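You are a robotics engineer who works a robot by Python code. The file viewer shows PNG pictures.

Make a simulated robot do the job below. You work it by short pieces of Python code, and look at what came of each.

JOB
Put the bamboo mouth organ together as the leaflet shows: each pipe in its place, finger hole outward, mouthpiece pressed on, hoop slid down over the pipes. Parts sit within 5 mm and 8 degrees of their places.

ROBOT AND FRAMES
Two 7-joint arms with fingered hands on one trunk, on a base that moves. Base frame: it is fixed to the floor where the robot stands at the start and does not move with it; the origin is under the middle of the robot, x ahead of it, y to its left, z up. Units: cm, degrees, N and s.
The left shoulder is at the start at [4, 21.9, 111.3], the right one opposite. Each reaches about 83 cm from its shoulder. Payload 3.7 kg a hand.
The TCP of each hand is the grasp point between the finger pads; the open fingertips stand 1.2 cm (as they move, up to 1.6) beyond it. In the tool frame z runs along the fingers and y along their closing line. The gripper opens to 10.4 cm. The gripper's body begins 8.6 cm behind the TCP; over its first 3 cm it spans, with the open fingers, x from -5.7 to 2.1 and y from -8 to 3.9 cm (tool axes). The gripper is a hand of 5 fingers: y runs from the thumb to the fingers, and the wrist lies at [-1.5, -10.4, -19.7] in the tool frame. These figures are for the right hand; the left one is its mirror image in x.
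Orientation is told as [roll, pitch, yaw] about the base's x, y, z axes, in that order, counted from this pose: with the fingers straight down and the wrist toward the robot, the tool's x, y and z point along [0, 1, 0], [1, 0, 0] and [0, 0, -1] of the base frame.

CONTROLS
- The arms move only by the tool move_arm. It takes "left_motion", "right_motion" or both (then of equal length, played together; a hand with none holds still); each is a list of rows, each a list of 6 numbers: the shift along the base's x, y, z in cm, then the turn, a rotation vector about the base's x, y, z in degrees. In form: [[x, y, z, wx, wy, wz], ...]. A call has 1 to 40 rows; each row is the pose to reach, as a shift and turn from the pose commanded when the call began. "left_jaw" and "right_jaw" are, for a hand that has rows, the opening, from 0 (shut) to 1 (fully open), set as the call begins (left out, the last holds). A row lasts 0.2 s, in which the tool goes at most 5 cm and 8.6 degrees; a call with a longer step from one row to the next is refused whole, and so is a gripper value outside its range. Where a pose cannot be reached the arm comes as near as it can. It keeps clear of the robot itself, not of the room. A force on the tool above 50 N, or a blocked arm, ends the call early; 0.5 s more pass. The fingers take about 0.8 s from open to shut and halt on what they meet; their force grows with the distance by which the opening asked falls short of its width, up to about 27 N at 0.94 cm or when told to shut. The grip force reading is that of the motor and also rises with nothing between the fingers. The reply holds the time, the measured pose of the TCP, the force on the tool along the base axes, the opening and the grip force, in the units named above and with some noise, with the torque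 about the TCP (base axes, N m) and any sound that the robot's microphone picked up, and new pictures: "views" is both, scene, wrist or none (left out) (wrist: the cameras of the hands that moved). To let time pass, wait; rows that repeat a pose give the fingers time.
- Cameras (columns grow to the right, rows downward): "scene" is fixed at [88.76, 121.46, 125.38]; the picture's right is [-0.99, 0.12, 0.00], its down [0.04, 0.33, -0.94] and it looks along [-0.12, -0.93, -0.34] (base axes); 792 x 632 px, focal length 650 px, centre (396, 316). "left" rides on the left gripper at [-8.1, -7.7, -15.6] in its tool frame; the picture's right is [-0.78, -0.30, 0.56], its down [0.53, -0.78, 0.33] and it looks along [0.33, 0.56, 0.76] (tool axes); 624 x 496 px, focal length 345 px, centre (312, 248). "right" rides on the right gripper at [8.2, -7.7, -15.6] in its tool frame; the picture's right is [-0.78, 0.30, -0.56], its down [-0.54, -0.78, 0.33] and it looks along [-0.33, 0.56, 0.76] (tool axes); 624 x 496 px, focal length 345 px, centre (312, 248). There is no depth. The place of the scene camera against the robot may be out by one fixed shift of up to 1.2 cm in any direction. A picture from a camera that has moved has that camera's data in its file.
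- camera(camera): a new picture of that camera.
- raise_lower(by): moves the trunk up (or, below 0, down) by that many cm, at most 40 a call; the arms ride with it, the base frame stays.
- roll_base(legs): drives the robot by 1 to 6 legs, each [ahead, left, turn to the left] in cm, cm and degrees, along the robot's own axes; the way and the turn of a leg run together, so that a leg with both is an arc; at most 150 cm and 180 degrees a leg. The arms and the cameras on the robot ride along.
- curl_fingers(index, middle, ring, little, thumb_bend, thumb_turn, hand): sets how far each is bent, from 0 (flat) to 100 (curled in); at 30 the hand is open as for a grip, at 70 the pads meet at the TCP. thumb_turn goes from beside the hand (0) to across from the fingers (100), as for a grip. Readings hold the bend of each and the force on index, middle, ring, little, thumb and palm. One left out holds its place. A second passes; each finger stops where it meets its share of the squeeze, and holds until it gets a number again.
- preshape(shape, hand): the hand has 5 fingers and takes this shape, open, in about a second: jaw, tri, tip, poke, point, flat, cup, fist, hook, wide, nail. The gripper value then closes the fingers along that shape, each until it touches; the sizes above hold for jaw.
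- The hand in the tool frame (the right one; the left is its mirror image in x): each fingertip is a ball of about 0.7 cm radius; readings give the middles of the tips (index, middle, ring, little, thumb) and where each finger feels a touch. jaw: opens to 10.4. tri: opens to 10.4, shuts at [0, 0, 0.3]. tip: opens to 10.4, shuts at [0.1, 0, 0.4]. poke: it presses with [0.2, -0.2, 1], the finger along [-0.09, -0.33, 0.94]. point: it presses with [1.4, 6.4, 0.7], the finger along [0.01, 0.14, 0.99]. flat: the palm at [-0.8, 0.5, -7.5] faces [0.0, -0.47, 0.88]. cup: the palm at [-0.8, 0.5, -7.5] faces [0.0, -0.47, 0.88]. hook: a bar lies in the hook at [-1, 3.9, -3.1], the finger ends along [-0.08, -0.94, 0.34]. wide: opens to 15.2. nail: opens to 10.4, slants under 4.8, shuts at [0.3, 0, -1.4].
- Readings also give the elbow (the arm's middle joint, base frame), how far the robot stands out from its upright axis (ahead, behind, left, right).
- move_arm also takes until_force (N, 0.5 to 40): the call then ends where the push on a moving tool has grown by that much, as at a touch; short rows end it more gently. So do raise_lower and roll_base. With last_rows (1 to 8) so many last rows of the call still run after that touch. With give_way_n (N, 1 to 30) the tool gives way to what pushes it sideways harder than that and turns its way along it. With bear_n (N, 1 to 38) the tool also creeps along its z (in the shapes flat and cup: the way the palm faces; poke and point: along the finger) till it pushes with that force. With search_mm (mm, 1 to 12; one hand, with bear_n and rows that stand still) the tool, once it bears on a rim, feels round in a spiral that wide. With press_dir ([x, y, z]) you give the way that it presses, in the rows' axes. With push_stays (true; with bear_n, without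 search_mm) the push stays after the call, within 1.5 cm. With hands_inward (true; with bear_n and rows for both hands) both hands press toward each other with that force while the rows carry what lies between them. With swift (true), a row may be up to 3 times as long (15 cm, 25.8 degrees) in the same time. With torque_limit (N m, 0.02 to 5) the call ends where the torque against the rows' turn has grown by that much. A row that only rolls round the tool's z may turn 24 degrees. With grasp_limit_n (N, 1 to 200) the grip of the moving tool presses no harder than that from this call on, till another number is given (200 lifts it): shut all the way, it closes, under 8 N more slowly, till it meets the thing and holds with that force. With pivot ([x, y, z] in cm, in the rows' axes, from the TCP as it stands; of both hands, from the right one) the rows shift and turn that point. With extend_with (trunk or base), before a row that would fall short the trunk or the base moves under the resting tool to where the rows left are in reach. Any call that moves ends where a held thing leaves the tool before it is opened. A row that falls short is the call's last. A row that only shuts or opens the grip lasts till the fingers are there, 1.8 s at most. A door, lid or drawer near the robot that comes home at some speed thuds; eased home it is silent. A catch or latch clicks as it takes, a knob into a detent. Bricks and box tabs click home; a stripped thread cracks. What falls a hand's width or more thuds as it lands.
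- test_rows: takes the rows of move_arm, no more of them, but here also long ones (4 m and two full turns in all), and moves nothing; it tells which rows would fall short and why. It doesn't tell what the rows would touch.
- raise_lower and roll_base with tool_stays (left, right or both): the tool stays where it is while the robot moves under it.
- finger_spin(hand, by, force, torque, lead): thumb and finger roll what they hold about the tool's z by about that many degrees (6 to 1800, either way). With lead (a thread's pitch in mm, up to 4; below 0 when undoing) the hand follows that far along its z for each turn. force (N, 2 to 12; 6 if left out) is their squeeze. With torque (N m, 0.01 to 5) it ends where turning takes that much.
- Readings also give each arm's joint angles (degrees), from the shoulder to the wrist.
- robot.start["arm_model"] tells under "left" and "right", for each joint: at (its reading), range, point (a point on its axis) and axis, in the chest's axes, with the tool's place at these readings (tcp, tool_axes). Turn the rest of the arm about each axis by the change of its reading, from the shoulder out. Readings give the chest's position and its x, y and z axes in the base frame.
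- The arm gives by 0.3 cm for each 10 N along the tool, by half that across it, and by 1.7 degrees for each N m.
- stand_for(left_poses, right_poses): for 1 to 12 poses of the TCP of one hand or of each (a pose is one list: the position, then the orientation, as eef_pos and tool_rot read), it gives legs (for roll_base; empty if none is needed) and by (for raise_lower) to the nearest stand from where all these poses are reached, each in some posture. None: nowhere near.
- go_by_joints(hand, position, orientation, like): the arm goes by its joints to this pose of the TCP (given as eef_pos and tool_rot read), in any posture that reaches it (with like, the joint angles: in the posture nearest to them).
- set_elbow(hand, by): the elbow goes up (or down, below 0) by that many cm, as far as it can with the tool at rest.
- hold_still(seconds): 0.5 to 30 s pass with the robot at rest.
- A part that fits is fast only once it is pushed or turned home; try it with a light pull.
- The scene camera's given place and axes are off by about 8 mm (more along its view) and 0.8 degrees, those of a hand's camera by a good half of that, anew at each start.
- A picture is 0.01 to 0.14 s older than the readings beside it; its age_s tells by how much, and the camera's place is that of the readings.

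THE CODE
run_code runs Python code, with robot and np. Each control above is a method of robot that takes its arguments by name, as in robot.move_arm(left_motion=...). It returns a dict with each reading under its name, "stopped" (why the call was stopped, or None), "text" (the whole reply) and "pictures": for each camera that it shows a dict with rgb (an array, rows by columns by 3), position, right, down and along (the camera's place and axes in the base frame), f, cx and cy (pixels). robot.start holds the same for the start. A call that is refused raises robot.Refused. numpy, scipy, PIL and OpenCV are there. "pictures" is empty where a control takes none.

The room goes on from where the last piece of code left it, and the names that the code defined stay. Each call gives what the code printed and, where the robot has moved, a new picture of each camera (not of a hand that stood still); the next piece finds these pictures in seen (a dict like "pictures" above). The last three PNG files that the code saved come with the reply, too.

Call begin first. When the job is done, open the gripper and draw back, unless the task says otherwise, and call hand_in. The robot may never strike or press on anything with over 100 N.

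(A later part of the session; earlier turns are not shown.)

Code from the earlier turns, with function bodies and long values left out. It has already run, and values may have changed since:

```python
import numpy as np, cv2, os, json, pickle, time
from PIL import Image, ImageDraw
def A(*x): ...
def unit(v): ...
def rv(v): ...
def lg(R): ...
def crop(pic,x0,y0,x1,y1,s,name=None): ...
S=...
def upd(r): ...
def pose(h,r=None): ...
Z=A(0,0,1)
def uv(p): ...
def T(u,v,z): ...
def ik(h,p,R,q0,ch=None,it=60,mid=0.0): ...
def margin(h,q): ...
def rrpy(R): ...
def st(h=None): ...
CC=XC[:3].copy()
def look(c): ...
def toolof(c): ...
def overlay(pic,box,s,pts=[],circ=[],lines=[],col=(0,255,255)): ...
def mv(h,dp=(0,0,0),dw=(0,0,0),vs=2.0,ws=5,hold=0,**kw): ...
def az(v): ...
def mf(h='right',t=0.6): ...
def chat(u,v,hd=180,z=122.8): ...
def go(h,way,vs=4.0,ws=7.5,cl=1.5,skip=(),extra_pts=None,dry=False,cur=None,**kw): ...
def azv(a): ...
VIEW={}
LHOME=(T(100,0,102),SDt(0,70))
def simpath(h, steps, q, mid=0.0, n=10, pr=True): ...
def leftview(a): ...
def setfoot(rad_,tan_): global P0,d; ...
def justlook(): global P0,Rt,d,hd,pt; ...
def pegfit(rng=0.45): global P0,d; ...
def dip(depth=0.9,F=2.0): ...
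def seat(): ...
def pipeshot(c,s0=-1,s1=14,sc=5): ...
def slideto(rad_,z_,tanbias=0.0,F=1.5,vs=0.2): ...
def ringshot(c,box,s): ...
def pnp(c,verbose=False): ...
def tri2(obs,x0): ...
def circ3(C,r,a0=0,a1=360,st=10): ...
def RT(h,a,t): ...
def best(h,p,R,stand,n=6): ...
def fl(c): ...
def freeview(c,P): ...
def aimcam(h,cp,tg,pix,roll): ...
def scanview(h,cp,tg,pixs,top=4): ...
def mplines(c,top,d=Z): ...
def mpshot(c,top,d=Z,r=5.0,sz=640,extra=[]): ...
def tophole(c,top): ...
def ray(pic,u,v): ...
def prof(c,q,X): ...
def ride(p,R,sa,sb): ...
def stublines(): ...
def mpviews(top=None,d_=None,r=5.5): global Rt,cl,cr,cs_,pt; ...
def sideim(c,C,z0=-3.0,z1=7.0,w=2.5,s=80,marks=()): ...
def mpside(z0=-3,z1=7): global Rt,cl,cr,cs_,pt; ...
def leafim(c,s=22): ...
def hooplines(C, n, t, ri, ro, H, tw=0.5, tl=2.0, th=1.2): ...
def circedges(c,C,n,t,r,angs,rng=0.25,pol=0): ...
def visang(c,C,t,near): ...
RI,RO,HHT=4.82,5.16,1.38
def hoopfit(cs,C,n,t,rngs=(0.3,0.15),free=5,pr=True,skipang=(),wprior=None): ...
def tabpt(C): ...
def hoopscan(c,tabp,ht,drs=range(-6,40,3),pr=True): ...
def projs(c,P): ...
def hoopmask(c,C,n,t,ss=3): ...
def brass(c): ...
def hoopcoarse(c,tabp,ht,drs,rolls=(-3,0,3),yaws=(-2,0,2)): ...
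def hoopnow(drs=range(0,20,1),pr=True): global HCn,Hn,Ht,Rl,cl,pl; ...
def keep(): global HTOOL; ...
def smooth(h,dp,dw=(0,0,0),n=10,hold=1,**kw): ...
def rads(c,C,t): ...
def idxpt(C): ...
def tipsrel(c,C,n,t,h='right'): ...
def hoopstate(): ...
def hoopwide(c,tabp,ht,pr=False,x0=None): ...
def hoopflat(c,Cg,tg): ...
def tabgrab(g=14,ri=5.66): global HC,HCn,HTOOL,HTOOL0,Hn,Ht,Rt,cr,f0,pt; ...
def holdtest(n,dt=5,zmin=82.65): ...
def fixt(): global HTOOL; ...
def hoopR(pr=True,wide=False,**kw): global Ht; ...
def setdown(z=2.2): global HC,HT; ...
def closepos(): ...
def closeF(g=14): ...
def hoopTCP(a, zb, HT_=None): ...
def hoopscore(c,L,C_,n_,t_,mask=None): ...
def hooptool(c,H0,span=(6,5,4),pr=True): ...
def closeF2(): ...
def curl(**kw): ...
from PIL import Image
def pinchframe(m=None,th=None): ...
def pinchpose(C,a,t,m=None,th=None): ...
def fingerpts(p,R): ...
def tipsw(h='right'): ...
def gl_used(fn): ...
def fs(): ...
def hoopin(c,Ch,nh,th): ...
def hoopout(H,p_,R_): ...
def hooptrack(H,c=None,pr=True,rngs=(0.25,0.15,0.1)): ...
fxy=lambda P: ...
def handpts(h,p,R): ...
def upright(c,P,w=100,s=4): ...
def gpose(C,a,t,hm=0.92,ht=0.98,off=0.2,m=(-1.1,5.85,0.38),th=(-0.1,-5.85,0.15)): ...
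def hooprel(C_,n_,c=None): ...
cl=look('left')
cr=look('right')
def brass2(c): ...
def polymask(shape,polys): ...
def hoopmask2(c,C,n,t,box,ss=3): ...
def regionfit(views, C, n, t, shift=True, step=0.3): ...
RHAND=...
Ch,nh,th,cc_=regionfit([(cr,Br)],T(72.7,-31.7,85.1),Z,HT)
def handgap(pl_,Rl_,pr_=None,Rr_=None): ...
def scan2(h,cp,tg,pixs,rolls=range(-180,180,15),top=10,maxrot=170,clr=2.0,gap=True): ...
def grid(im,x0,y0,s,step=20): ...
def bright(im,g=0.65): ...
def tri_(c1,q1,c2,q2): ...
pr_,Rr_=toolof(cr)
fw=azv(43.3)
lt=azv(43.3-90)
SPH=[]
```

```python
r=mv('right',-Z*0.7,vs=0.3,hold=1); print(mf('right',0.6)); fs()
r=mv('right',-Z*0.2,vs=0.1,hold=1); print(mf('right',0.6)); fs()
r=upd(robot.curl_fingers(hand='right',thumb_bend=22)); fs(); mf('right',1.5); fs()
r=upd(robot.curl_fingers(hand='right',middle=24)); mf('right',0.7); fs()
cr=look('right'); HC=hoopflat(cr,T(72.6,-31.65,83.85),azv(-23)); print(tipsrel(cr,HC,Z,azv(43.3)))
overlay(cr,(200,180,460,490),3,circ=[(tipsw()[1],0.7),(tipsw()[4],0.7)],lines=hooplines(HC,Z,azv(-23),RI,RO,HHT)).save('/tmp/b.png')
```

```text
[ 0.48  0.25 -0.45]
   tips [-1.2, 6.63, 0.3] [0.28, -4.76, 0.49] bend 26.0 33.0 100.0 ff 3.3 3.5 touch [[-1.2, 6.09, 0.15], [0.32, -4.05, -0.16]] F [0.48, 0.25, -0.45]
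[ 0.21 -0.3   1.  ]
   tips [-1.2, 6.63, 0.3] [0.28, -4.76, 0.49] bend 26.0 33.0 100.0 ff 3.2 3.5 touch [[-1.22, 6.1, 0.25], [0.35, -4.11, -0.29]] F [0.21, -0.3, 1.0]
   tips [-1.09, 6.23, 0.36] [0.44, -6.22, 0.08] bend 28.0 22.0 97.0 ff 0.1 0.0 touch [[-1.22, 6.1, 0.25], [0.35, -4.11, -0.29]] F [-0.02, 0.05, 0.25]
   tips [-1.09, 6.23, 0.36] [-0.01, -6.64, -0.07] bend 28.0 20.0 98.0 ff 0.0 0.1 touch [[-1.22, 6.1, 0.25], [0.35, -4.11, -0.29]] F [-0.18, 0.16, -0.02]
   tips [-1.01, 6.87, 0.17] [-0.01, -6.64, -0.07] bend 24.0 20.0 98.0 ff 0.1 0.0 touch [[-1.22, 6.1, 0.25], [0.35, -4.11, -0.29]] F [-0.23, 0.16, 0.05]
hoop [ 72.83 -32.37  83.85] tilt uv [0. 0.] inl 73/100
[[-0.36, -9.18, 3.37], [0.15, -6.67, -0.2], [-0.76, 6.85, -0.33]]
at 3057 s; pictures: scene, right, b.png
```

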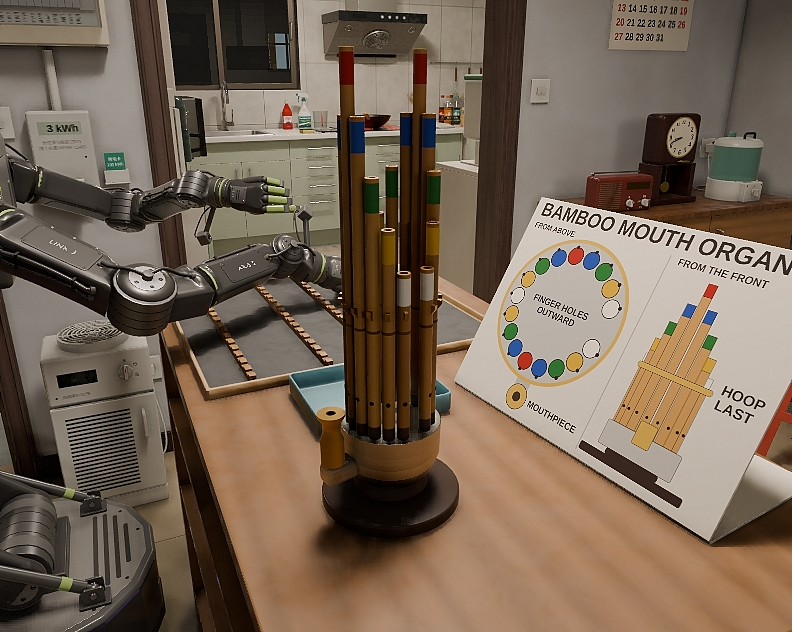

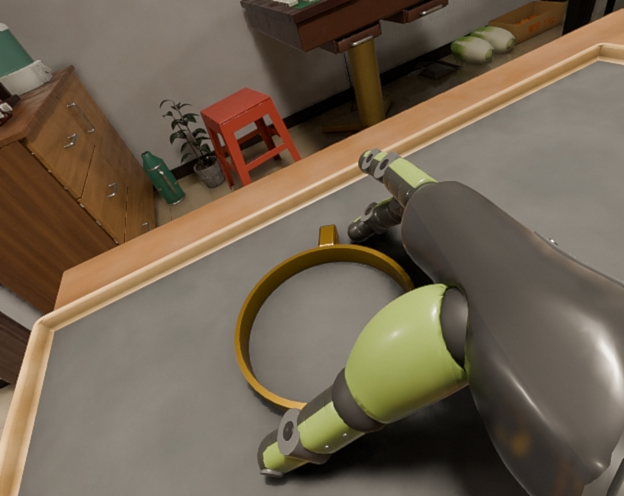

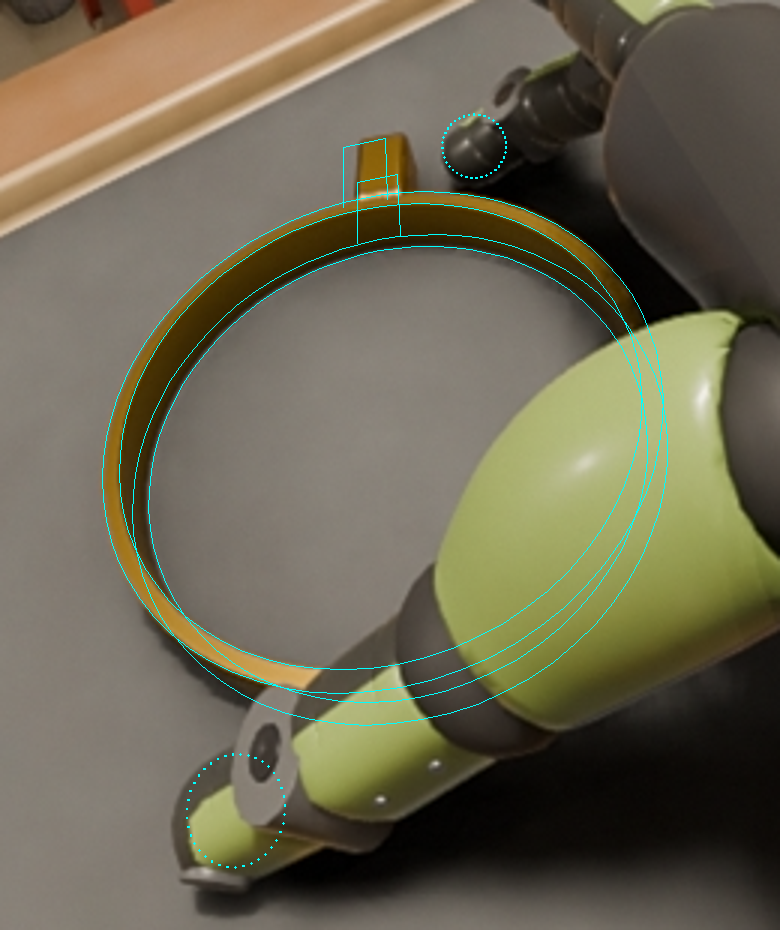

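```python
HT=azv(-25); AG=48.5; TG=54
mG=(-1.17,6.45,0.3); tG=(0.25,-5.0,0.45)
pG,RG=gpose(HC,AG,TG,hm=0.92,ht=0.92,off=-0.5,m=mG,th=tG); p,Ra=pose('right'); print(uv(pG),uv(p),lg(RG@Ra.T),'little',uv(pG+RG@A(-4.88,1.17,-4.2)),'open thumb',uv(pG+RG@A(-0.01,-6.64,-0.07)))
mv('right',pG+Z*0.5-p,lg(RG@Ra.T),vs=0.4,ws=2,hold=2)
cr=look('right'); HC=hoopflat(cr,HC,HT); pG,RG=gpose(HC,AG,TG,hm=0.92,ht=0.92,off=-0.5,m=mG,th=tG)
for k in range(5):
    p,Ra=pose('right')
    if p[2]<pG[2]+0.05: break
    d_=pG-p; d_[2]=max(d_[2]*0.8,-0.2)
    r=mv('right',d_,lg(RG@Ra.T)*0.7,vs=0.3,hold=2); print(uv(pose('right')[0]),r.get('right_mean force'),r['right_finger forces'])
    if max(r['right_finger forces'])>0.5: break
r=upd(robot.curl_fingers(hand='right',middle=27)); mf('right',0.8); fs(); print([uv(x) for x in tipsw()],S['last']['right_finger forces'])
cl=look('left'); cr=look('right'); HC=hoopflat(cr,HC,HT); print(tipsrel(cr,HC,Z,azv(AG)))
upright(cl,HC+Z*2-azv(AG)*1,95,4)[0].save('/tmp/a.png')
```

```text
[ 73.8  -32.43  84.04] [ 72.97 -32.52  84.08] [0.15 0.77 4.39] little [ 76.51 -26.63  82.71] open thumb [ 79.14 -36.34  83.47]
hoop [ 72.7  -32.42  83.88] tilt uv [0. 0.] inl 78/103
[ 73.81 -32.51  84.38] [0.02, 0.18, 0.14] [0.0, 0.1, 0.0, 0.0, 0.1, 0.0]
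[ 73.69 -32.49  84.28] [0.27, -0.07, 0.01] [0.0, 0.0, 0.1, 0.1, 0.0, 0.1]
[ 73.8  -32.42  84.09] [0.18, 0.19, 0.08] [0.0, 0.1, 0.1, 0.2, 0.1, 0.0]
   tips [-1.05, 6.44, 0.28] [-0.01, -6.64, -0.07] bend 27.0 20.0 99.0 ff 0.1 0.1 touch [[-4.8, 1.13, -4.15]] F [-0.25, 0.16, 0.61]
[array([ 66.98, -25.88,  87.39]), array([ 68.76, -28.22,  83.65]), array([ 68.21, -23.48,  83.75]), array([ 79.13, -27.1 ,  85.09]), array([ 79.14, -36.26,  83.46])] [0.1, 0.1, 0.0, 0.1, 0.1, 0.0]
hoop [ 72.91 -32.48  83.89] tilt uv [0. 0.] inl 84/106
[[-0.92, -8.73, 3.45], [-0.35, -5.85, -0.29], [-1.2, 7.24, -0.51]]
at 3062 s; pictures: scene, right, a.png
```

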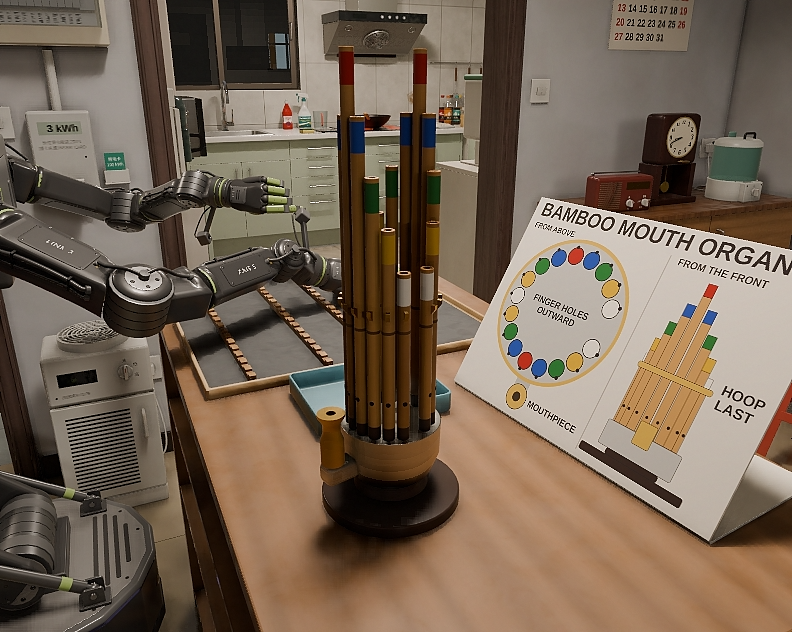

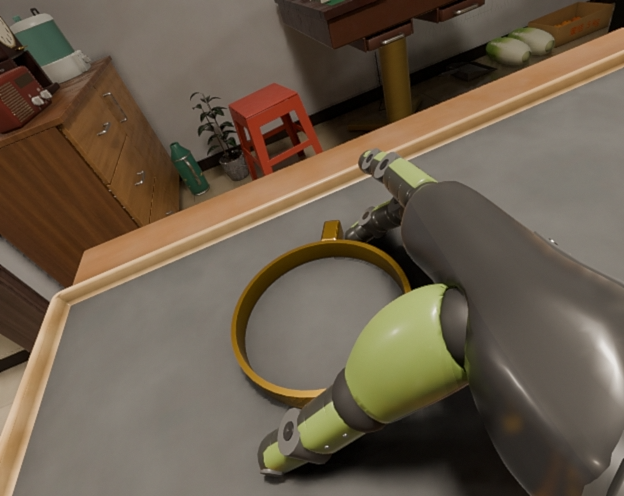

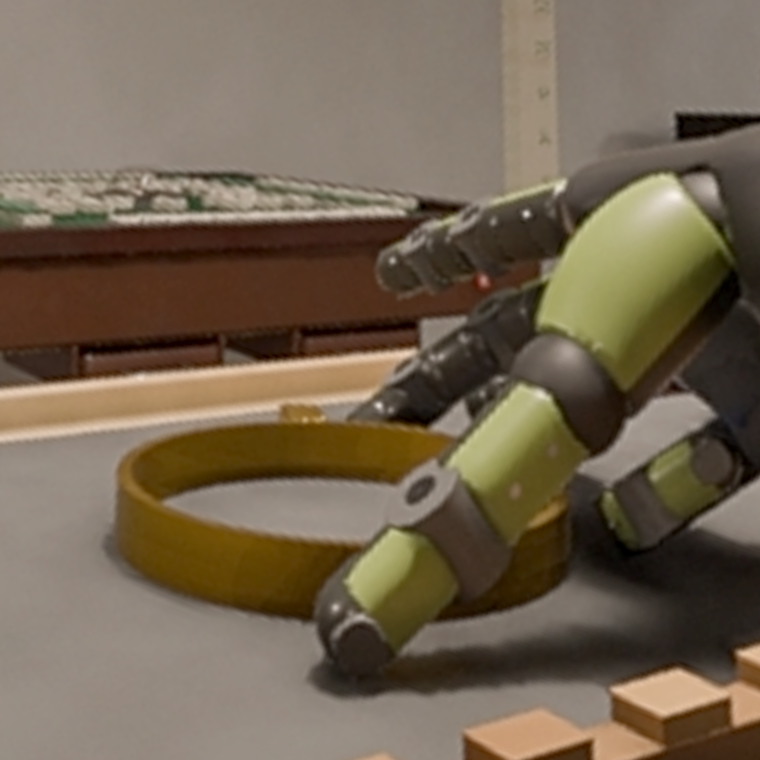

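```python
p,Ra=pose('right'); a_=p+Ra@A(-4.85,1.15,-4.2); b_=tipsw()[4]; ax_=unit((b_-a_)*A(1,1,0)); w=ax_*1.2
if (rv(w)@(tipsw()[1]-a_))[2]>(tipsw()[1]-a_)[2]: w=-w
r=mv('right',rv(w)@(p-a_)+a_-p+Z*0.02,w,hold=2); print(r.get('right_mean force'),r['right_finger forces'],[uv(x) for x in tipsw()])
r=upd(robot.curl_fingers(hand='right',thumb_bend=60)); fs()
for k in range(3): mf('right',1.0); fs()
print(S['last']['right_finger forces'],[uv(x) for x in tipsw()])
cl=look('left'); cr=look('right'); HC2=hoopflat(cr,HC+azv(AG-90)*0.4,HT); hooprel(HC2,Z,cr)
upright(cl,HC+Z*2-azv(AG)*1,95,4)[0].save('/tmp/a.png')
```

```text
[0.03, 0.13, -0.33] [0.1, 0.2, 0.0, 0.2, 0.1, 0.0] [array([ 66.84, -26.  ,  87.26]), array([ 68.7 , -28.31,  83.54]), array([ 68.17, -23.57,  83.67]), array([ 78.95, -27.14,  85.13]), array([ 79.05, -36.38,  83.5 ])]
   tips [-1.09, 6.53, 0.35] [0.07, -4.93, 0.43] bend 26.0 11.0 100.0 ff 2.2 4.5 touch [[-1.0, 5.91, 0.19], [-0.16, -4.8, 0.18]] F [0.52, 0.02, 2.11]
   tips [-1.09, 6.53, 0.35] [0.07, -4.93, 0.43] bend 27.0 11.0 100.0 ff 2.8 4.3 touch [[-1.11, 6.04, 0.25], [-0.09, -4.77, 0.06]] F [0.17, 0.29, 2.37]
   tips [-1.18, 6.59, 0.3] [0.17, -4.89, 0.36] bend 26.0 11.0 100.0 ff 1.7 3.1 touch [[-1.04, 6.12, 0.32], [-0.09, -4.64, 0.1]] F [0.8, 0.13, 1.66]
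   tips [-0.9, 6.54, 0.28] [0.17, -4.89, 0.36] bend 26.0 11.0 100.0 ff 3.4 4.6 touch [[-0.93, 5.95, 0.31], [-4.97, 1.08, -4.02], [0.02, -4.49, -0.13]] F [0.03, -0.11, 0.99]
[0.0, 3.4, 0.1, 0.2, 4.6, 0.0] [array([ 66.81, -26.02,  87.24]), array([ 68.55, -28.36,  83.65]), array([ 68.13, -23.6 ,  83.64]), array([ 78.92, -27.14,  85.11]), array([ 77.36, -35.71,  83.54])]
hoop [ 72.67 -32.52  83.94] tilt uv [0. 0.] inl 79/105
   a=50.1 tips(fwd,lat,up) [[-0.57, 5.7, -0.33], [-0.57, -5.78, -0.44]] front up 0.0 finger side up 0.0
at 3067 s; pictures: scene, right, a.png
```

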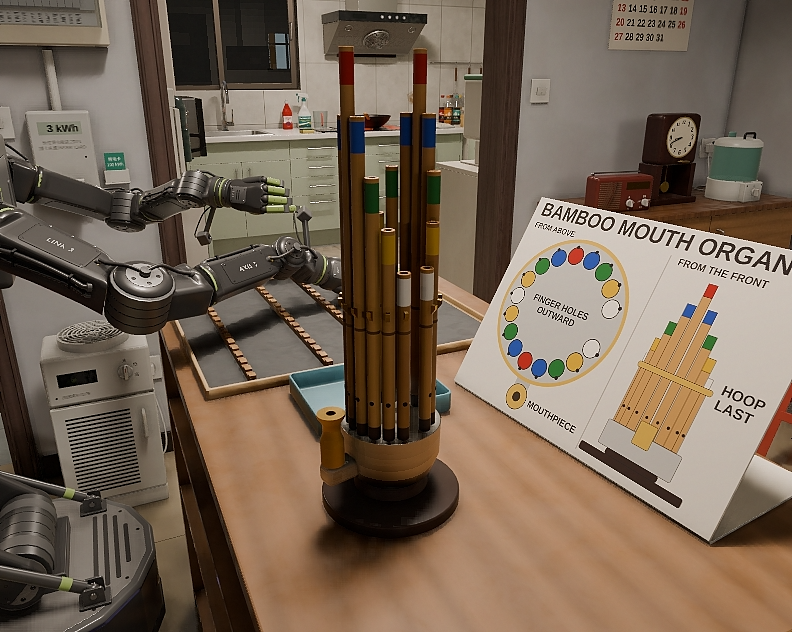

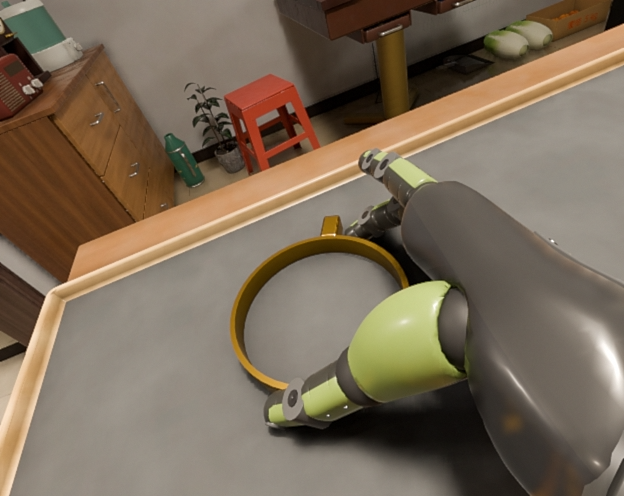

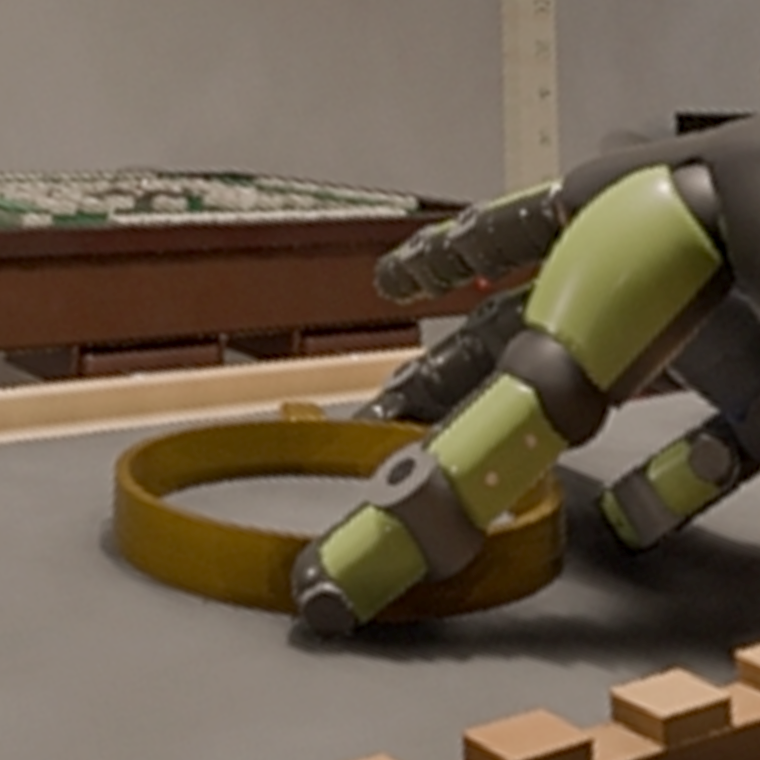

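```python
smooth('right',Z*0.3,n=3); print(mf('right',1.0)); fs()
smooth('right',Z*0.7,n=4); print(mf('right',1.0)); fs()
for k in range(4): mf('right',3.0); fs()
cl=look('left'); cr=look('right')
Br=brass2(cr); Br[polymask(Br.shape,RHAND)]=0
Ch,nh,th,cc_=regionfit([(cr,Br)],HC2+Z*0.9,Z,HT); hooprel(Ch,nh,cr)
im,f_=upright(cl,Ch,70,6); dr=ImageDraw.Draw(im)
for l in hooplines(Ch,nh,th,RI,RO,HHT)[1:4:2]: dr.line([f_(x) for x in l],fill=(0,255,255))
im.save('/tmp/a.png')
overlay(cr,(200,180,460,490),3,lines=hooplines(Ch,nh,th,RI,RO,HHT)).save('/tmp/b.png')
```

```text
[ 0.32  0.01 -0.67]
   tips [-1.19, 6.54, 0.34] [0.08, -4.9, 0.44] bend 27.0 11.0 100.0 ff 3.5 3.5 touch [[-1.14, 6.09, 0.31], [0.02, -4.06, -0.49]] F [0.32, 0.01, -0.67]
[-0.12  0.21 -0.65]
   tips [-1.19, 6.54, 0.34] [0.08, -4.9, 0.44] bend 27.0 11.0 100.0 ff 3.5 3.5 touch [[-1.07, 5.98, 0.3], [0.01, -4.11, -0.45]] F [-0.12, 0.21, -0.65]
   tips [-1.19, 6.54, 0.34] [0.08, -4.9, 0.44] bend 27.0 11.0 100.0 ff 3.5 3.6 touch [[-1.08, 5.96, 0.29], [-0.02, -4.08, -0.52]] F [-0.08, 0.0, -0.59]
   tips [-1.19, 6.54, 0.34] [0.08, -4.9, 0.44] bend 27.0 11.0 100.0 ff 3.4 3.5 touch [[-1.04, 5.96, 0.36], [0.01, -4.1, -0.47]] F [-0.01, -0.13, -0.7]
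   tips [-1.19, 6.54, 0.34] [0.08, -4.9, 0.44] bend 27.0 11.0 100.0 ff 3.6 3.5 touch [[-1.1, 6.02, 0.22], [0.08, -4.09, -0.48]] F [-0.1, 0.03, -0.75]
   tips [-1.19, 6.54, 0.34] [0.08, -4.9, 0.44] bend 27.0 11.0 100.0 ff 3.5 3.5 touch [[-1.12, 5.99, 0.35], [0.0, -4.18, -0.48]] F [-0.07, 0.15, -0.62]
region hoop [ 72.89 -32.31  84.69] tilt uv [-3.4 -3. ] score 4068 shift []
   a=49.4 tips(fwd,lat,up) [[-0.4, 5.82, -0.53], [-0.4, -5.69, -0.64]] front up -4.5 finger side up -0.6
at 3084 s; pictures: scene, right, a.png, b.png
```

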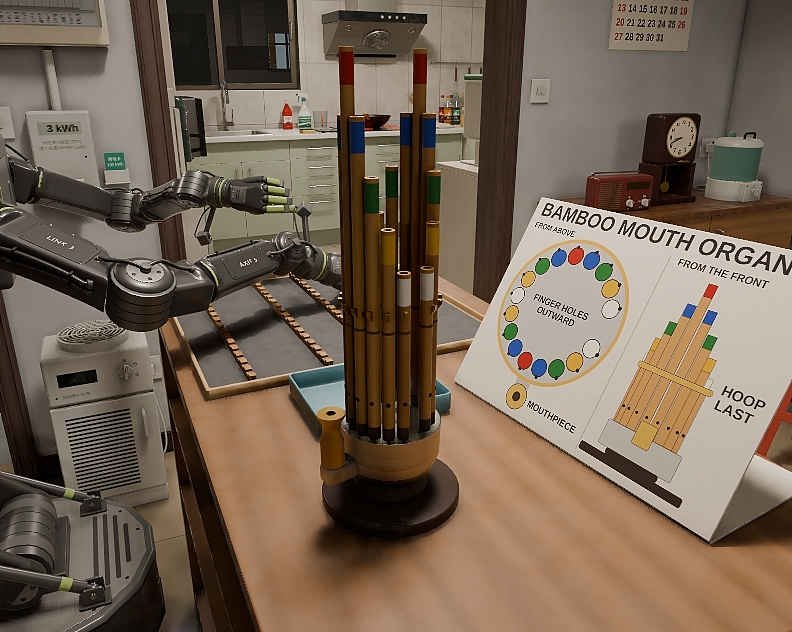

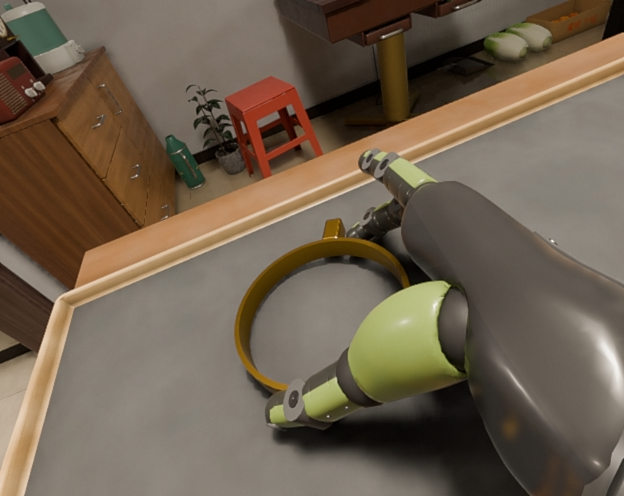

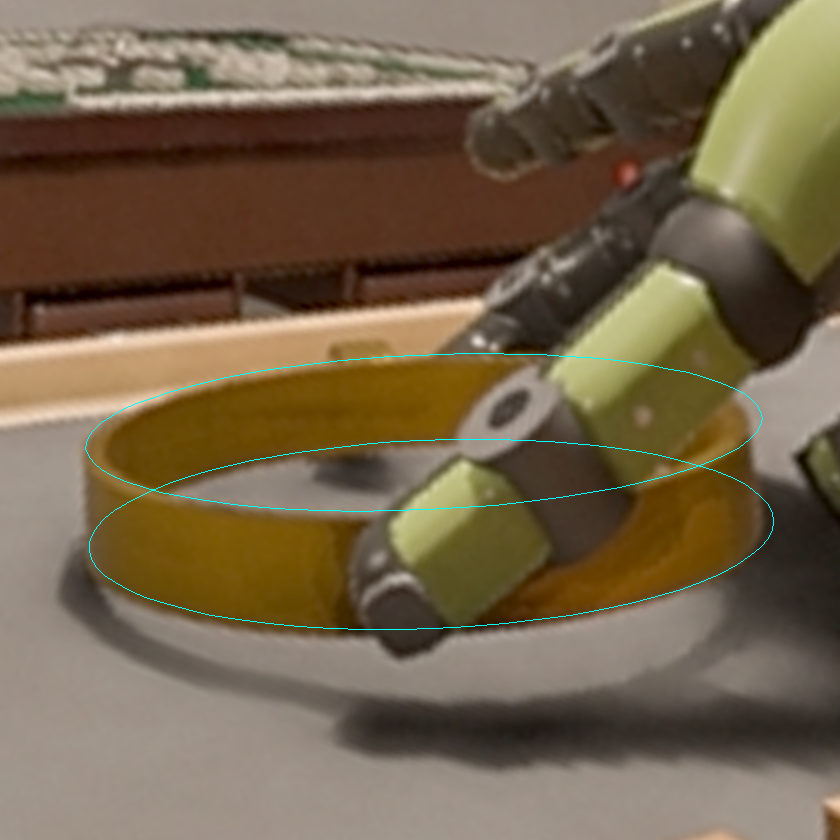

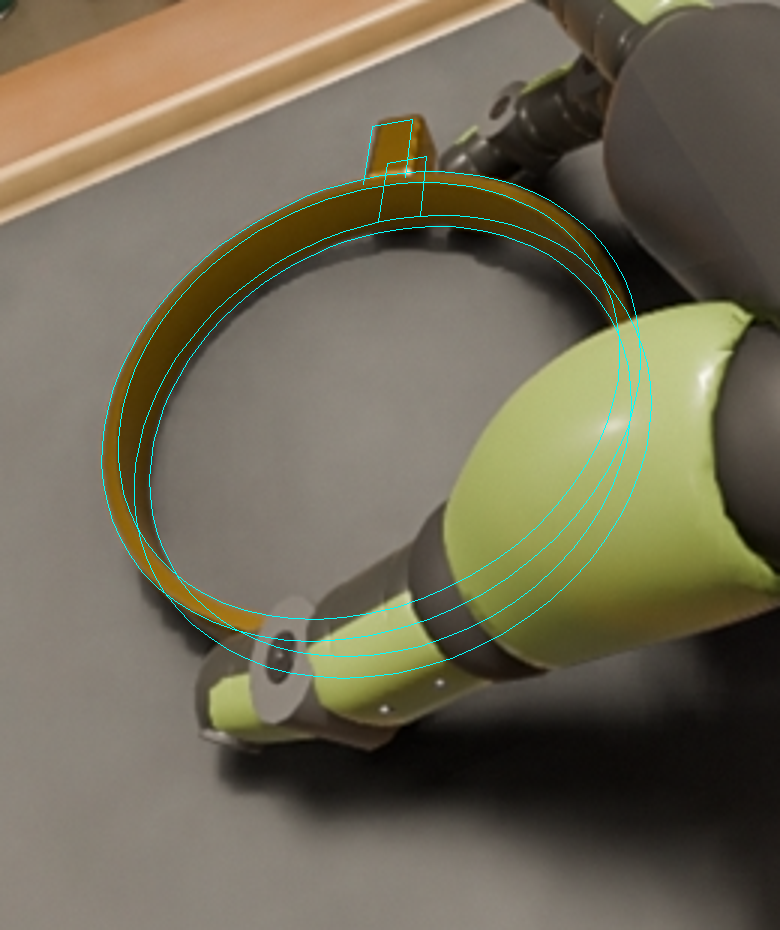

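```python
def edgeprof(c,H):
    # radial position (cm, in the top plane) of the outer silhouette at some ring angles, from the brass score
    C_,n_,t_=hoopout(H,*toolof(c)); b=np.cross(n_,t_); out=[]
    im=c['rgb'].astype(np.float32); Bs=(im[...,0]-im[...,2])/(im[...,0]+8)
    for a in (30,50,70,90,110,130):
        aa=np.radians(a+np.linspace(-5,5,9)); D_=np.cos(aa)[:,None]*t_+np.sin(aa)[:,None]*b; rr=np.arange(RO-0.35,RO+0.5,0.01)
        q=projs(c,C_+rr[None,:,None]*D_[:,None,:])-0.5; v_=cv2.remap(Bs,q[...,0].astype(np.float32),q[...,1].astype(np.float32),cv2.INTER_LINEAR).mean(0)
        lv=(v_[:10].mean()+v_[-10:].mean())/2; out.append(round(float(rr[0]+0.01*(v_>lv).sum()-RO),2))
    return out
HG=hoopin(cr,Ch,nh,th); print(edgeprof(cr,HG))
smooth('right',Z*1.0,n=5); mf('right',0.5); fs(); print(edgeprof(look('right'),HG))
for k in range(6):
    mf('right',10.0); fs(); cr=look('right'); print(edgeprof(cr,HG))
cl=look('left')
Br=brass2(cr); Br[polymask(Br.shape,RHAND)]=0
Ch,nh,th,cc_=regionfit([(cr,Br)],*hoopout(HG,*toolof(cr))); hooprel(Ch,nh,cr)
im,f_=upright(cl,Ch,70,6); dr=ImageDraw.Draw(im)
for l in hooplines(Ch,nh,th,RI,RO,HHT)[1:4:2]: dr.line([f_(x) for x in l],fill=(0,255,255))
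im.save('/tmp/a.png')
```

```text
[-0.04, -0.05, -0.05, -0.04, -0.02, -0.01]
   tips [-1.19, 6.54, 0.34] [0.08, -4.9, 0.44] bend 27.0 11.0 100.0 ff 3.5 3.5 touch [[-1.04, 5.99, 0.3], [-0.03, -4.08, -0.51]] F [0.16, -0.29, -0.79]
[-0.06, -0.07, -0.07, -0.05, -0.03, -0.01]
   tips [-1.19, 6.54, 0.34] [0.08, -4.9, 0.44] bend 27.0 11.0 100.0 ff 3.6 3.5 touch [[-1.1, 5.94, 0.34], [0.01, -4.11, -0.49]] F [0.0, -0.01, -0.64]
[-0.07, -0.07, -0.07, -0.06, -0.04, -0.02]
   tips [-1.19, 6.54, 0.34] [0.08, -4.9, 0.44] bend 27.0 11.0 100.0 ff 3.5 3.4 touch [[-1.08, 5.99, 0.23], [-0.04, -4.1, -0.51]] F [0.02, 0.0, -0.74]
[-0.06, -0.07, -0.07, -0.06, -0.04, -0.02]
   tips [-1.19, 6.54, 0.34] [0.08, -4.9, 0.44] bend 27.0 11.0 100.0 ff 3.5 3.5 touch [[-1.18, 6.02, 0.26], [-0.01, -4.07, -0.48]] F [-0.01, 0.05, -0.71]
[-0.07, -0.08, -0.08, -0.06, -0.04, -0.02]
   tips [-1.19, 6.54, 0.34] [0.08, -4.9, 0.44] bend 27.0 11.0 100.0 ff 3.5 3.5 touch [[-1.16, 6.0, 0.3], [-0.07, -4.08, -0.53]] F [-0.1, -0.07, -0.7]
[-0.07, -0.08, -0.08, -0.07, -0.04, -0.02]
   tips [-1.19, 6.54, 0.34] [0.08, -4.9, 0.44] bend 27.0 11.0 100.0 ff 3.5 3.6 touch [[-1.03, 6.02, 0.29], [-0.04, -4.14, -0.53]] F [0.02, -0.13, -0.66]
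[-0.07, -0.09, -0.08, -0.07, -0.04, -0.02]
   tips [-1.19, 6.54, 0.34] [0.08, -4.9, 0.44] bend 27.0 11.0 100.0 ff 3.6 3.5 touch [[-1.14, 5.96, 0.32], [-0.01, -4.1, -0.53]] F [0.01, 0.03, -0.56]
[-0.08, -0.09, -0.09, -0.07, -0.04, -0.02]
region hoop [ 72.7  -32.36  85.59] tilt uv [-2.9 -4.1] score 3864 shift []
   a=49.5 tips(fwd,lat,up) [[-0.57, 5.73, -0.44], [-0.57, -5.78, -0.34]] front up -5.0 finger side up 0.4
at 3145 s; pictures: scene, right, a.png
```

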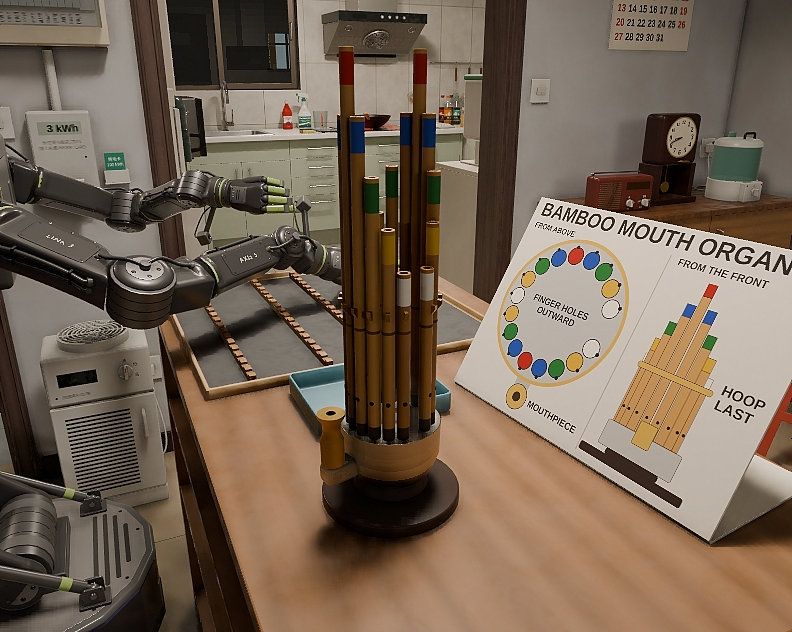

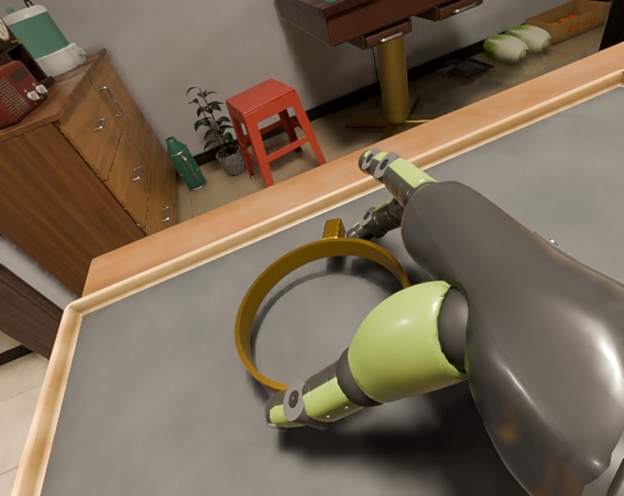

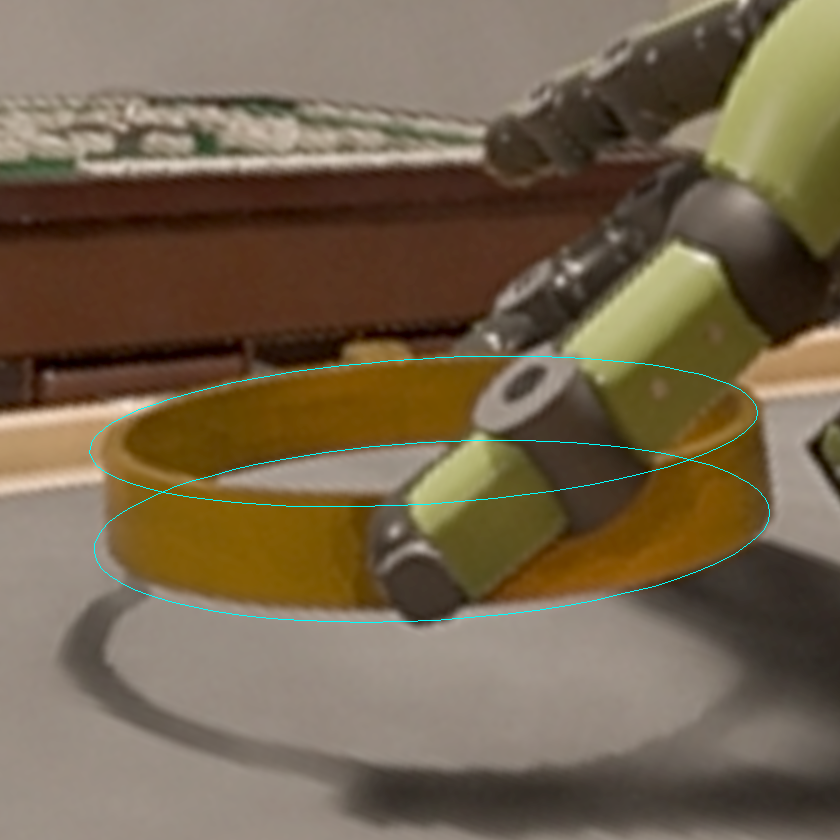

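```python
HG1=hoopin(cr,Ch,nh,th); Cm=(HG[0]+HG1[0])/2; nm_=unit(HG1[1]+rv(np.cross(A(0,1,0),A(0,0,0)))@HG1[1]) if False else HG1[1]
HG=(Cm,HG1[1],HG1[2]); print(HG)
for s_ in SPH+[(1.05,2.9,-7.4,1.1)]:
    x_=A(s_[:3])+A(-0.1,-0.05,0)-HG[0]; up=x_@HG[1]; print(np.round(s_,2),'up %.1f r-rad %.2f'%(up,np.linalg.norm(x_-up*HG[1])-s_[3]))
def hoopR_(a,H=None):
    H=H or HG; n_=H[1]; f_=unit(A(0,0,1)-n_*n_[2]); return np.c_[azv(a),np.cross(Z,azv(a)),Z]@np.c_[f_,np.cross(n_,f_),n_].T
def hoopP(C,a,H=None):
    H=H or HG; R=hoopR_(a,H); return C-R@H[0],R
p,Ra=pose('right'); print('now a',az(Ra[:,2]),lg(hoopR_(az(Ra[:,2]))@Ra.T))
q0=A(S['last']['right_joint angles']); s0=(146.8,-49.2,179.4,107.0)
def stp(s,u,v,z,a): return (s,*hoopP(T(u,v,z),a))
for a_ in (90,104):
  print('a',a_)
  steps=[(s0,p,Ra),stp(s0,73,-32,92,55),stp(s0,96,-30,92,80),stp(s0,96,-38,92,a_),stp((146.8,4,180,107),96,15,92,a_)]
  q=simpath('right',steps,q0,mid=0.0)
  steps=[steps[-1],stp((146.8,4,180,122),96,15,107,a_),stp((146.8,4,180,122),96,15,131,a_),stp((146.8,4,180,122),97.7,32.75,131,a_),stp((146.8,4,180,122),97.7,32.75,118,a_),stp((146.8,4,180,122),97.7,32.75,106.4,a_)]
  q=simpath('right',steps,q,mid=0.0)
print(LHOME and uv(LHOME[0]),rrpy(LHOME[1]),{k:(v_[0],uv(v_[1]).round()) for k,v_ in VIEW.items()})
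```

```text
(array([0.11, 0.88, 0.54]), array([ 0.84,  0.08, -0.53]), array([0.04, 0.98, 0.21]))
[ 0.44 -4.62 -1.63  1.14] up 0.9 r-rad 4.75
[ 0.48 -4.18 -3.26  1.14] up 1.8 r-rad 4.96
[ 0.16 -3.36 -4.88  1.31] up 2.5 r-rad 5.13
[ 1.08 -2.91 -7.37  1.69] up 4.6 r-rad 5.84
[ 1.08 -2.92 -9.18  1.34] up 5.6 r-rad 7.53
[ 1.06  1.95 -7.95  1.19] up 5.3 r-rad 5.56
[ 1.2   9.74 -2.44  0.76] up 3.1 r-rad 8.06
[ 1.05  2.9  -7.4   1.1 ] up 5.1 r-rad 5.36
now a 50.11529196112582 [-4.87  1.52 -0.28]
a 90
[147. -49. 179. 107.] [ 74. -32.  92.] [ 58.  -5. -32.] [ 67.  37. -63.  75.  39. -34.  97.] e 0.00 an 0.0 worst 56
[147. -49. 179. 107.] [ 97. -30.  92.] [58. -5. -7.] [ 63.  75. -72. 115.  83. -18.  63.] e 0.00 an 0.0 worst 29
[147. -49. 179. 107.] [ 97. -37.  92.] [58. -5.  3.] [ 66.  63. -72. 112.  86. -22.  58.] e 0.00 an 0.0 worst 29
[147.   4. 180. 107.] [97. 16. 92.] [58. -5.  3.] [ 65.  64. -72. 113.  84. -22.  59.] e 0.00 an 0.0 worst 31
[147.   4. 180. 122.] [ 97.  16. 107.] [58. -5.  3.] [ 65.  64. -72. 113.  84. -22.  59.] e 0.00 an 0.0 worst 31
[147.   4. 180. 122.] [ 97.  16. 131.] [58. -5.  3.] [ 94.  57. -61. 105. 100. -53.  67.] e 0.00 an 0.0 worst 30
[147.   4. 180. 122.] [ 99.  33. 131.] [58. -5.  3.] [ 87.  74. -52.  90. 123. -66.  36.] e 0.00 an 0.0 worst 40
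[147.   4. 180. 122.] [ 99.  33. 118.] [58. -5.  3.] [ 68.  82. -58.  99. 133. -47.  17.] e 0.00 an 0.0 worst 31
[147.   4. 180. 122.] [ 99.  33. 107.] [58. -5.  3.] [ 54.  82. -63.  98. 146. -36.  -6.] e 0.00 an 0.0 worst 18
a 104
[147. -49. 179. 107.] [ 74. -32.  92.] [ 58.  -5. -32.] [ 67.  37. -63.  75.  39. -34.  97.] e 0.00 an 0.0 worst 56
[147. -49. 179. 107.] [ 97. -30.  92.] [58. -5. -7.] [ 63.  75. -72. 115.  83. -18.  63.] e 0.00 an 0.0 worst 29
[147. -49. 179. 107.] [ 97. -37.  92.] [58. -5. 17.] [ 62.  58. -64. 100. 119. -37.  18.] e 0.00 an 0.0 worst 30
[147.   4. 180. 107.] [97. 16. 92.] [58. -5. 17.] [ 61.  58. -64. 100. 119. -36.  18.] e 0.00 an 0.0 worst 44
[147.   4. 180. 122.] [ 97.  16. 107.] [58. -5. 17.] [ 61.  58. -64. 100. 119. -36.  18.] e 0.00 an 0.0 worst 44
[147.   4. 180. 122.] [ 97.  16. 131.] [58. -5. 17.] [ 93.  53. -60.  92. 118. -58.  42.] e 0.00 an 0.0 worst 42
[147.   4. 180. 122.] [ 98.  34. 131.] [58. -5. 17.] [ 90.  66. -53.  76. 132. -79.  21.] e 0.00 an 0.0 worst 32
[147.   4. 180. 122.] [ 98.  34. 118.] [58. -5. 17.] [ 70.  73. -56.  85. 139. -65.   5.] e 0.00 an 0.0 worst 25
[147.   4. 180. 122.] [ 98.  34. 107.] [58. -5. 17.] [ 55.  73. -58.  84. 146. -57. -13.] e 0.00 an 0.0 worst 18
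[100.   0. 102.] [ 20.   0. -90.] {-22: ('right', array([ 90.,  42., 100.])), -55: ('right', array([94., 42., 93.])), -100: ('right', array([103.,  44.,  91.])), -140: ('right', array([99., 46., 93.])), -175: ('right', array([114.,  37.,  95.])), 145: ('left', array([98., 21., 92.])), 100: ('left', array([91., 23., 96.])), 60: ('left', array([100.,  21.,  99.])), 38: ('left', array([88., 21., 99.])), 190: ('left', array([107.,  25.,  94.]))}
at 3145 s; pictures: none, as the robot has not moved
```

```python
SW=(146.8,9,180,122.8); chW=chat(*SW); AC=100
ql=A(S['last']['left_joint angles']); pl0,Rl0=pose('left')
ph,Rh=ride(LHOME[0],LHOME[1],(146,9,180),(146.8,-49.2,179.4)) ; ph=ph-Z*5
qh=simpath('left',[(s0,pl0,Rl0),(s0,ph,Rh)],ql)
def scanW(zc,azs,els,dist,pixs,top=6,qs=None,ps=None):
    out=[]; tg=CC*A(1,1,0)+Z*zc; prr,Rrr=hoopP(tg+Z*0.7,AC); p0_,Ra_=ps or (LHOME[0]+Z*10,LHOME[1])
    for a_ in azs:
      for el in els:
        cp=tg+dist*(np.cos(np.radians(el))*azv(a_)+np.sin(np.radians(el))*Z)
        for pix in pixs:
          for roll in range(-180,180,20):
            p_,R_=aimcam('left',cp,tg,pix,roll); ang=np.linalg.norm(lg(R_@Ra_.T))
            if ang>120: continue
            Xl,r2=handpts('left',p_,R_); c_=(np.linalg.norm((Xl-tg)[:,:2],axis=1)-r2-7.2).min(); g=handgap(p_,R_,prr,Rrr)
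            if c_<1.5 or g<3: continue
            q=qh if qs is None else qs; worst=99
            for f in np.linspace(0,1,5)[1:]: q,e,an=ik('left',p0_+(p_-p0_)*f,rv(lg(R_@Ra_.T)*f)@Ra_,q,ch=chW,it=20); worst=min(worst,margin('left',q))
            if e<0.1 and an<1: out.append((round(margin('left',q)),round(worst),a_,el,pix,roll,round(c_,1),round(g,1),uv(p_).round().tolist(),np.round(rrpy(R_)).tolist(),np.round(q).astype(int).tolist()))
    out.sort(key=lambda o:-o[0]); return out
OW=scanW(128,(105,135),(25,45),27,[(420,130),(312,110),(470,248)])
for a_ in (105,135):
    for el in (25,45):
        for e in [o for o in OW if o[2]==a_ and o[3]==el][:3]: print(e)
```

```text
[147. -49. 179. 107.] [101. -58.  97.] [ 20.   0. -91.] [ 82.  45. -62. 111.  93. -71. -32.] e 0.00 an 0.0 worst 31
(47, 42, 105, 25, (420, 130), 120, np.float64(4.3), 13.3, [103.0, 19.0, 123.0], [-56.0, 7.0, -28.0], [86, 25, -64, 97, 97, -56, 66])
(47, 42, 105, 25, (470, 248), 140, np.float64(4.3), 9.7, [95.0, 20.0, 126.0], [-52.0, -15.0, -19.0], [85, 24, -63, 95, 76, -44, 64])
(46, 41, 105, 25, (312, 110), 100, np.float64(3.6), 9.6, [108.0, 22.0, 125.0], [-71.0, 10.0, -40.0], [83, 23, -64, 97, 114, -50, 59])
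(39, 35, 105, 45, (312, 110), 80, np.float64(3.4), 8.8, [109.0, 23.0, 131.0], [-65.0, 31.0, -32.0], [98, 16, -64, 87, 116, -68, 84])
(39, 39, 105, 45, (470, 248), 120, np.float64(4.4), 10.6, [97.0, 20.0, 129.0], [-42.0, 6.0, -12.0], [100, 16, -64, 85, 85, -71, 77])
(38, 38, 105, 45, (470, 248), 100, np.float64(4.4), 12.0, [100.0, 20.0, 128.0], [-47.0, 19.0, 1.0], [101, 17, -65, 92, 85, -77, 103])
(41, 34, 135, 25, (420, 130), -160, np.float64(5.2), 12.7, [99.0, 18.0, 128.0], [2.0, -23.0, -41.0], [100, 18, -64, 103, 62, -74, 46])
(39, 35, 135, 25, (312, 110), -180, np.float64(3.7), 11.2, [103.0, 19.0, 124.0], [-7.0, -11.0, -47.0], [99, 16, -65, 99, 78, -74, 40])
(39, 34, 135, 25, (470, 248), -140, np.float64(2.3), 10.9, [97.0, 21.0, 134.0], [5.0, -42.0, -49.0], [95, 16, -60, 104, 47, -61, 44])
(34, 34, 135, 45, (312, 110), 100, np.float64(3.6), 7.4, [111.0, 26.0, 129.0], [-50.0, 21.0, -12.0], [103, 11, -65, 100, 90, -71, 109])
(34, 34, 135, 45, (312, 110), 120, np.float64(3.5), 8.8, [109.0, 23.0, 128.0], [-37.0, 14.0, -23.0], [104, 11, -65, 93, 95, -78, 82])
(34, 34, 135, 45, (470, 248), -180, np.float64(3.3), 10.8, [98.0, 21.0, 133.0], [-18.0, -18.0, -19.0], [106, 11, -64, 91, 66, -78, 66])
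at 3145 s; pictures: none, as the robot has not moved
```

```python
go('left',[(ph,Rh)]); st('left')
def gripok():
    f_=S['last']['right_finger forces']; return min(f_[1],f_[4])>2.3
def hoopgo(C,a,vs=2.0,ws=3.0,**kw):
    p,Ra=pose('right'); pn,Rn=hoopP(C,a); dw=lg(Rn@Ra.T); n=int(np.clip(np.ceil(1.57*max(np.linalg.norm(pn-p)/vs,np.linalg.norm(dw)/ws)),3,39))
    go('right',[(pn,Rn)],dry=True,cl=kw.pop('cl',0.5))
    r=smooth('right',pn-p,dw,n=n,**kw); print('hoop at',uv(hoopout(HG,*pose('right'))[0]),'q',np.round(r['right_joint angles']).astype(int),'elb',uv(r['right_elbow']).round()); fs(); return r
smooth('right',Z*2.5,n=5)
hoopgo(T(75,-32,90.5),55)
cr=look('right'); print(edgeprof(cr,HG))
if gripok(): hoopgo(T(96,-38,91.5),AC)
```

```text
left uv [100.87 -57.69  97.17] rpy [ 20.    0.1 -90.2] F [ 1.3  0.1 -0.5] op 3.29 q [ 81  45 -60 112  92 -72 -31] elb [119. -92. 105.]
hoop at [ 75.06 -32.01  90.37] q [ 63  39 -62  80  34 -34 102] elb [120.  -9.  97.]
   tips [-1.19, 6.54, 0.34] [0.08, -4.9, 0.44] bend 27.0 11.0 100.0 ff 3.6 3.5 touch [[-1.03, 5.96, 0.32], [-0.01, -4.09, -0.47]] F [0.01, 0.03, -0.56]
[-0.13, -0.29, -0.22, -0.18, -0.09, -0.02]
hoop at [ 95.85 -37.92  91.55] q [ 60  59 -65 103 114 -32  24] elb [128.  -1. 100.]
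   tips [-1.19, 6.54, 0.34] [0.08, -4.9, 0.44] bend 27.0 11.0 100.0 ff 3.5 3.6 touch [[-1.22, 6.0, 0.26], [0.07, -4.23, -0.46]] F [0.01, 0.03, -0.56]
at 3155 s; pictures: scene, right, left
```

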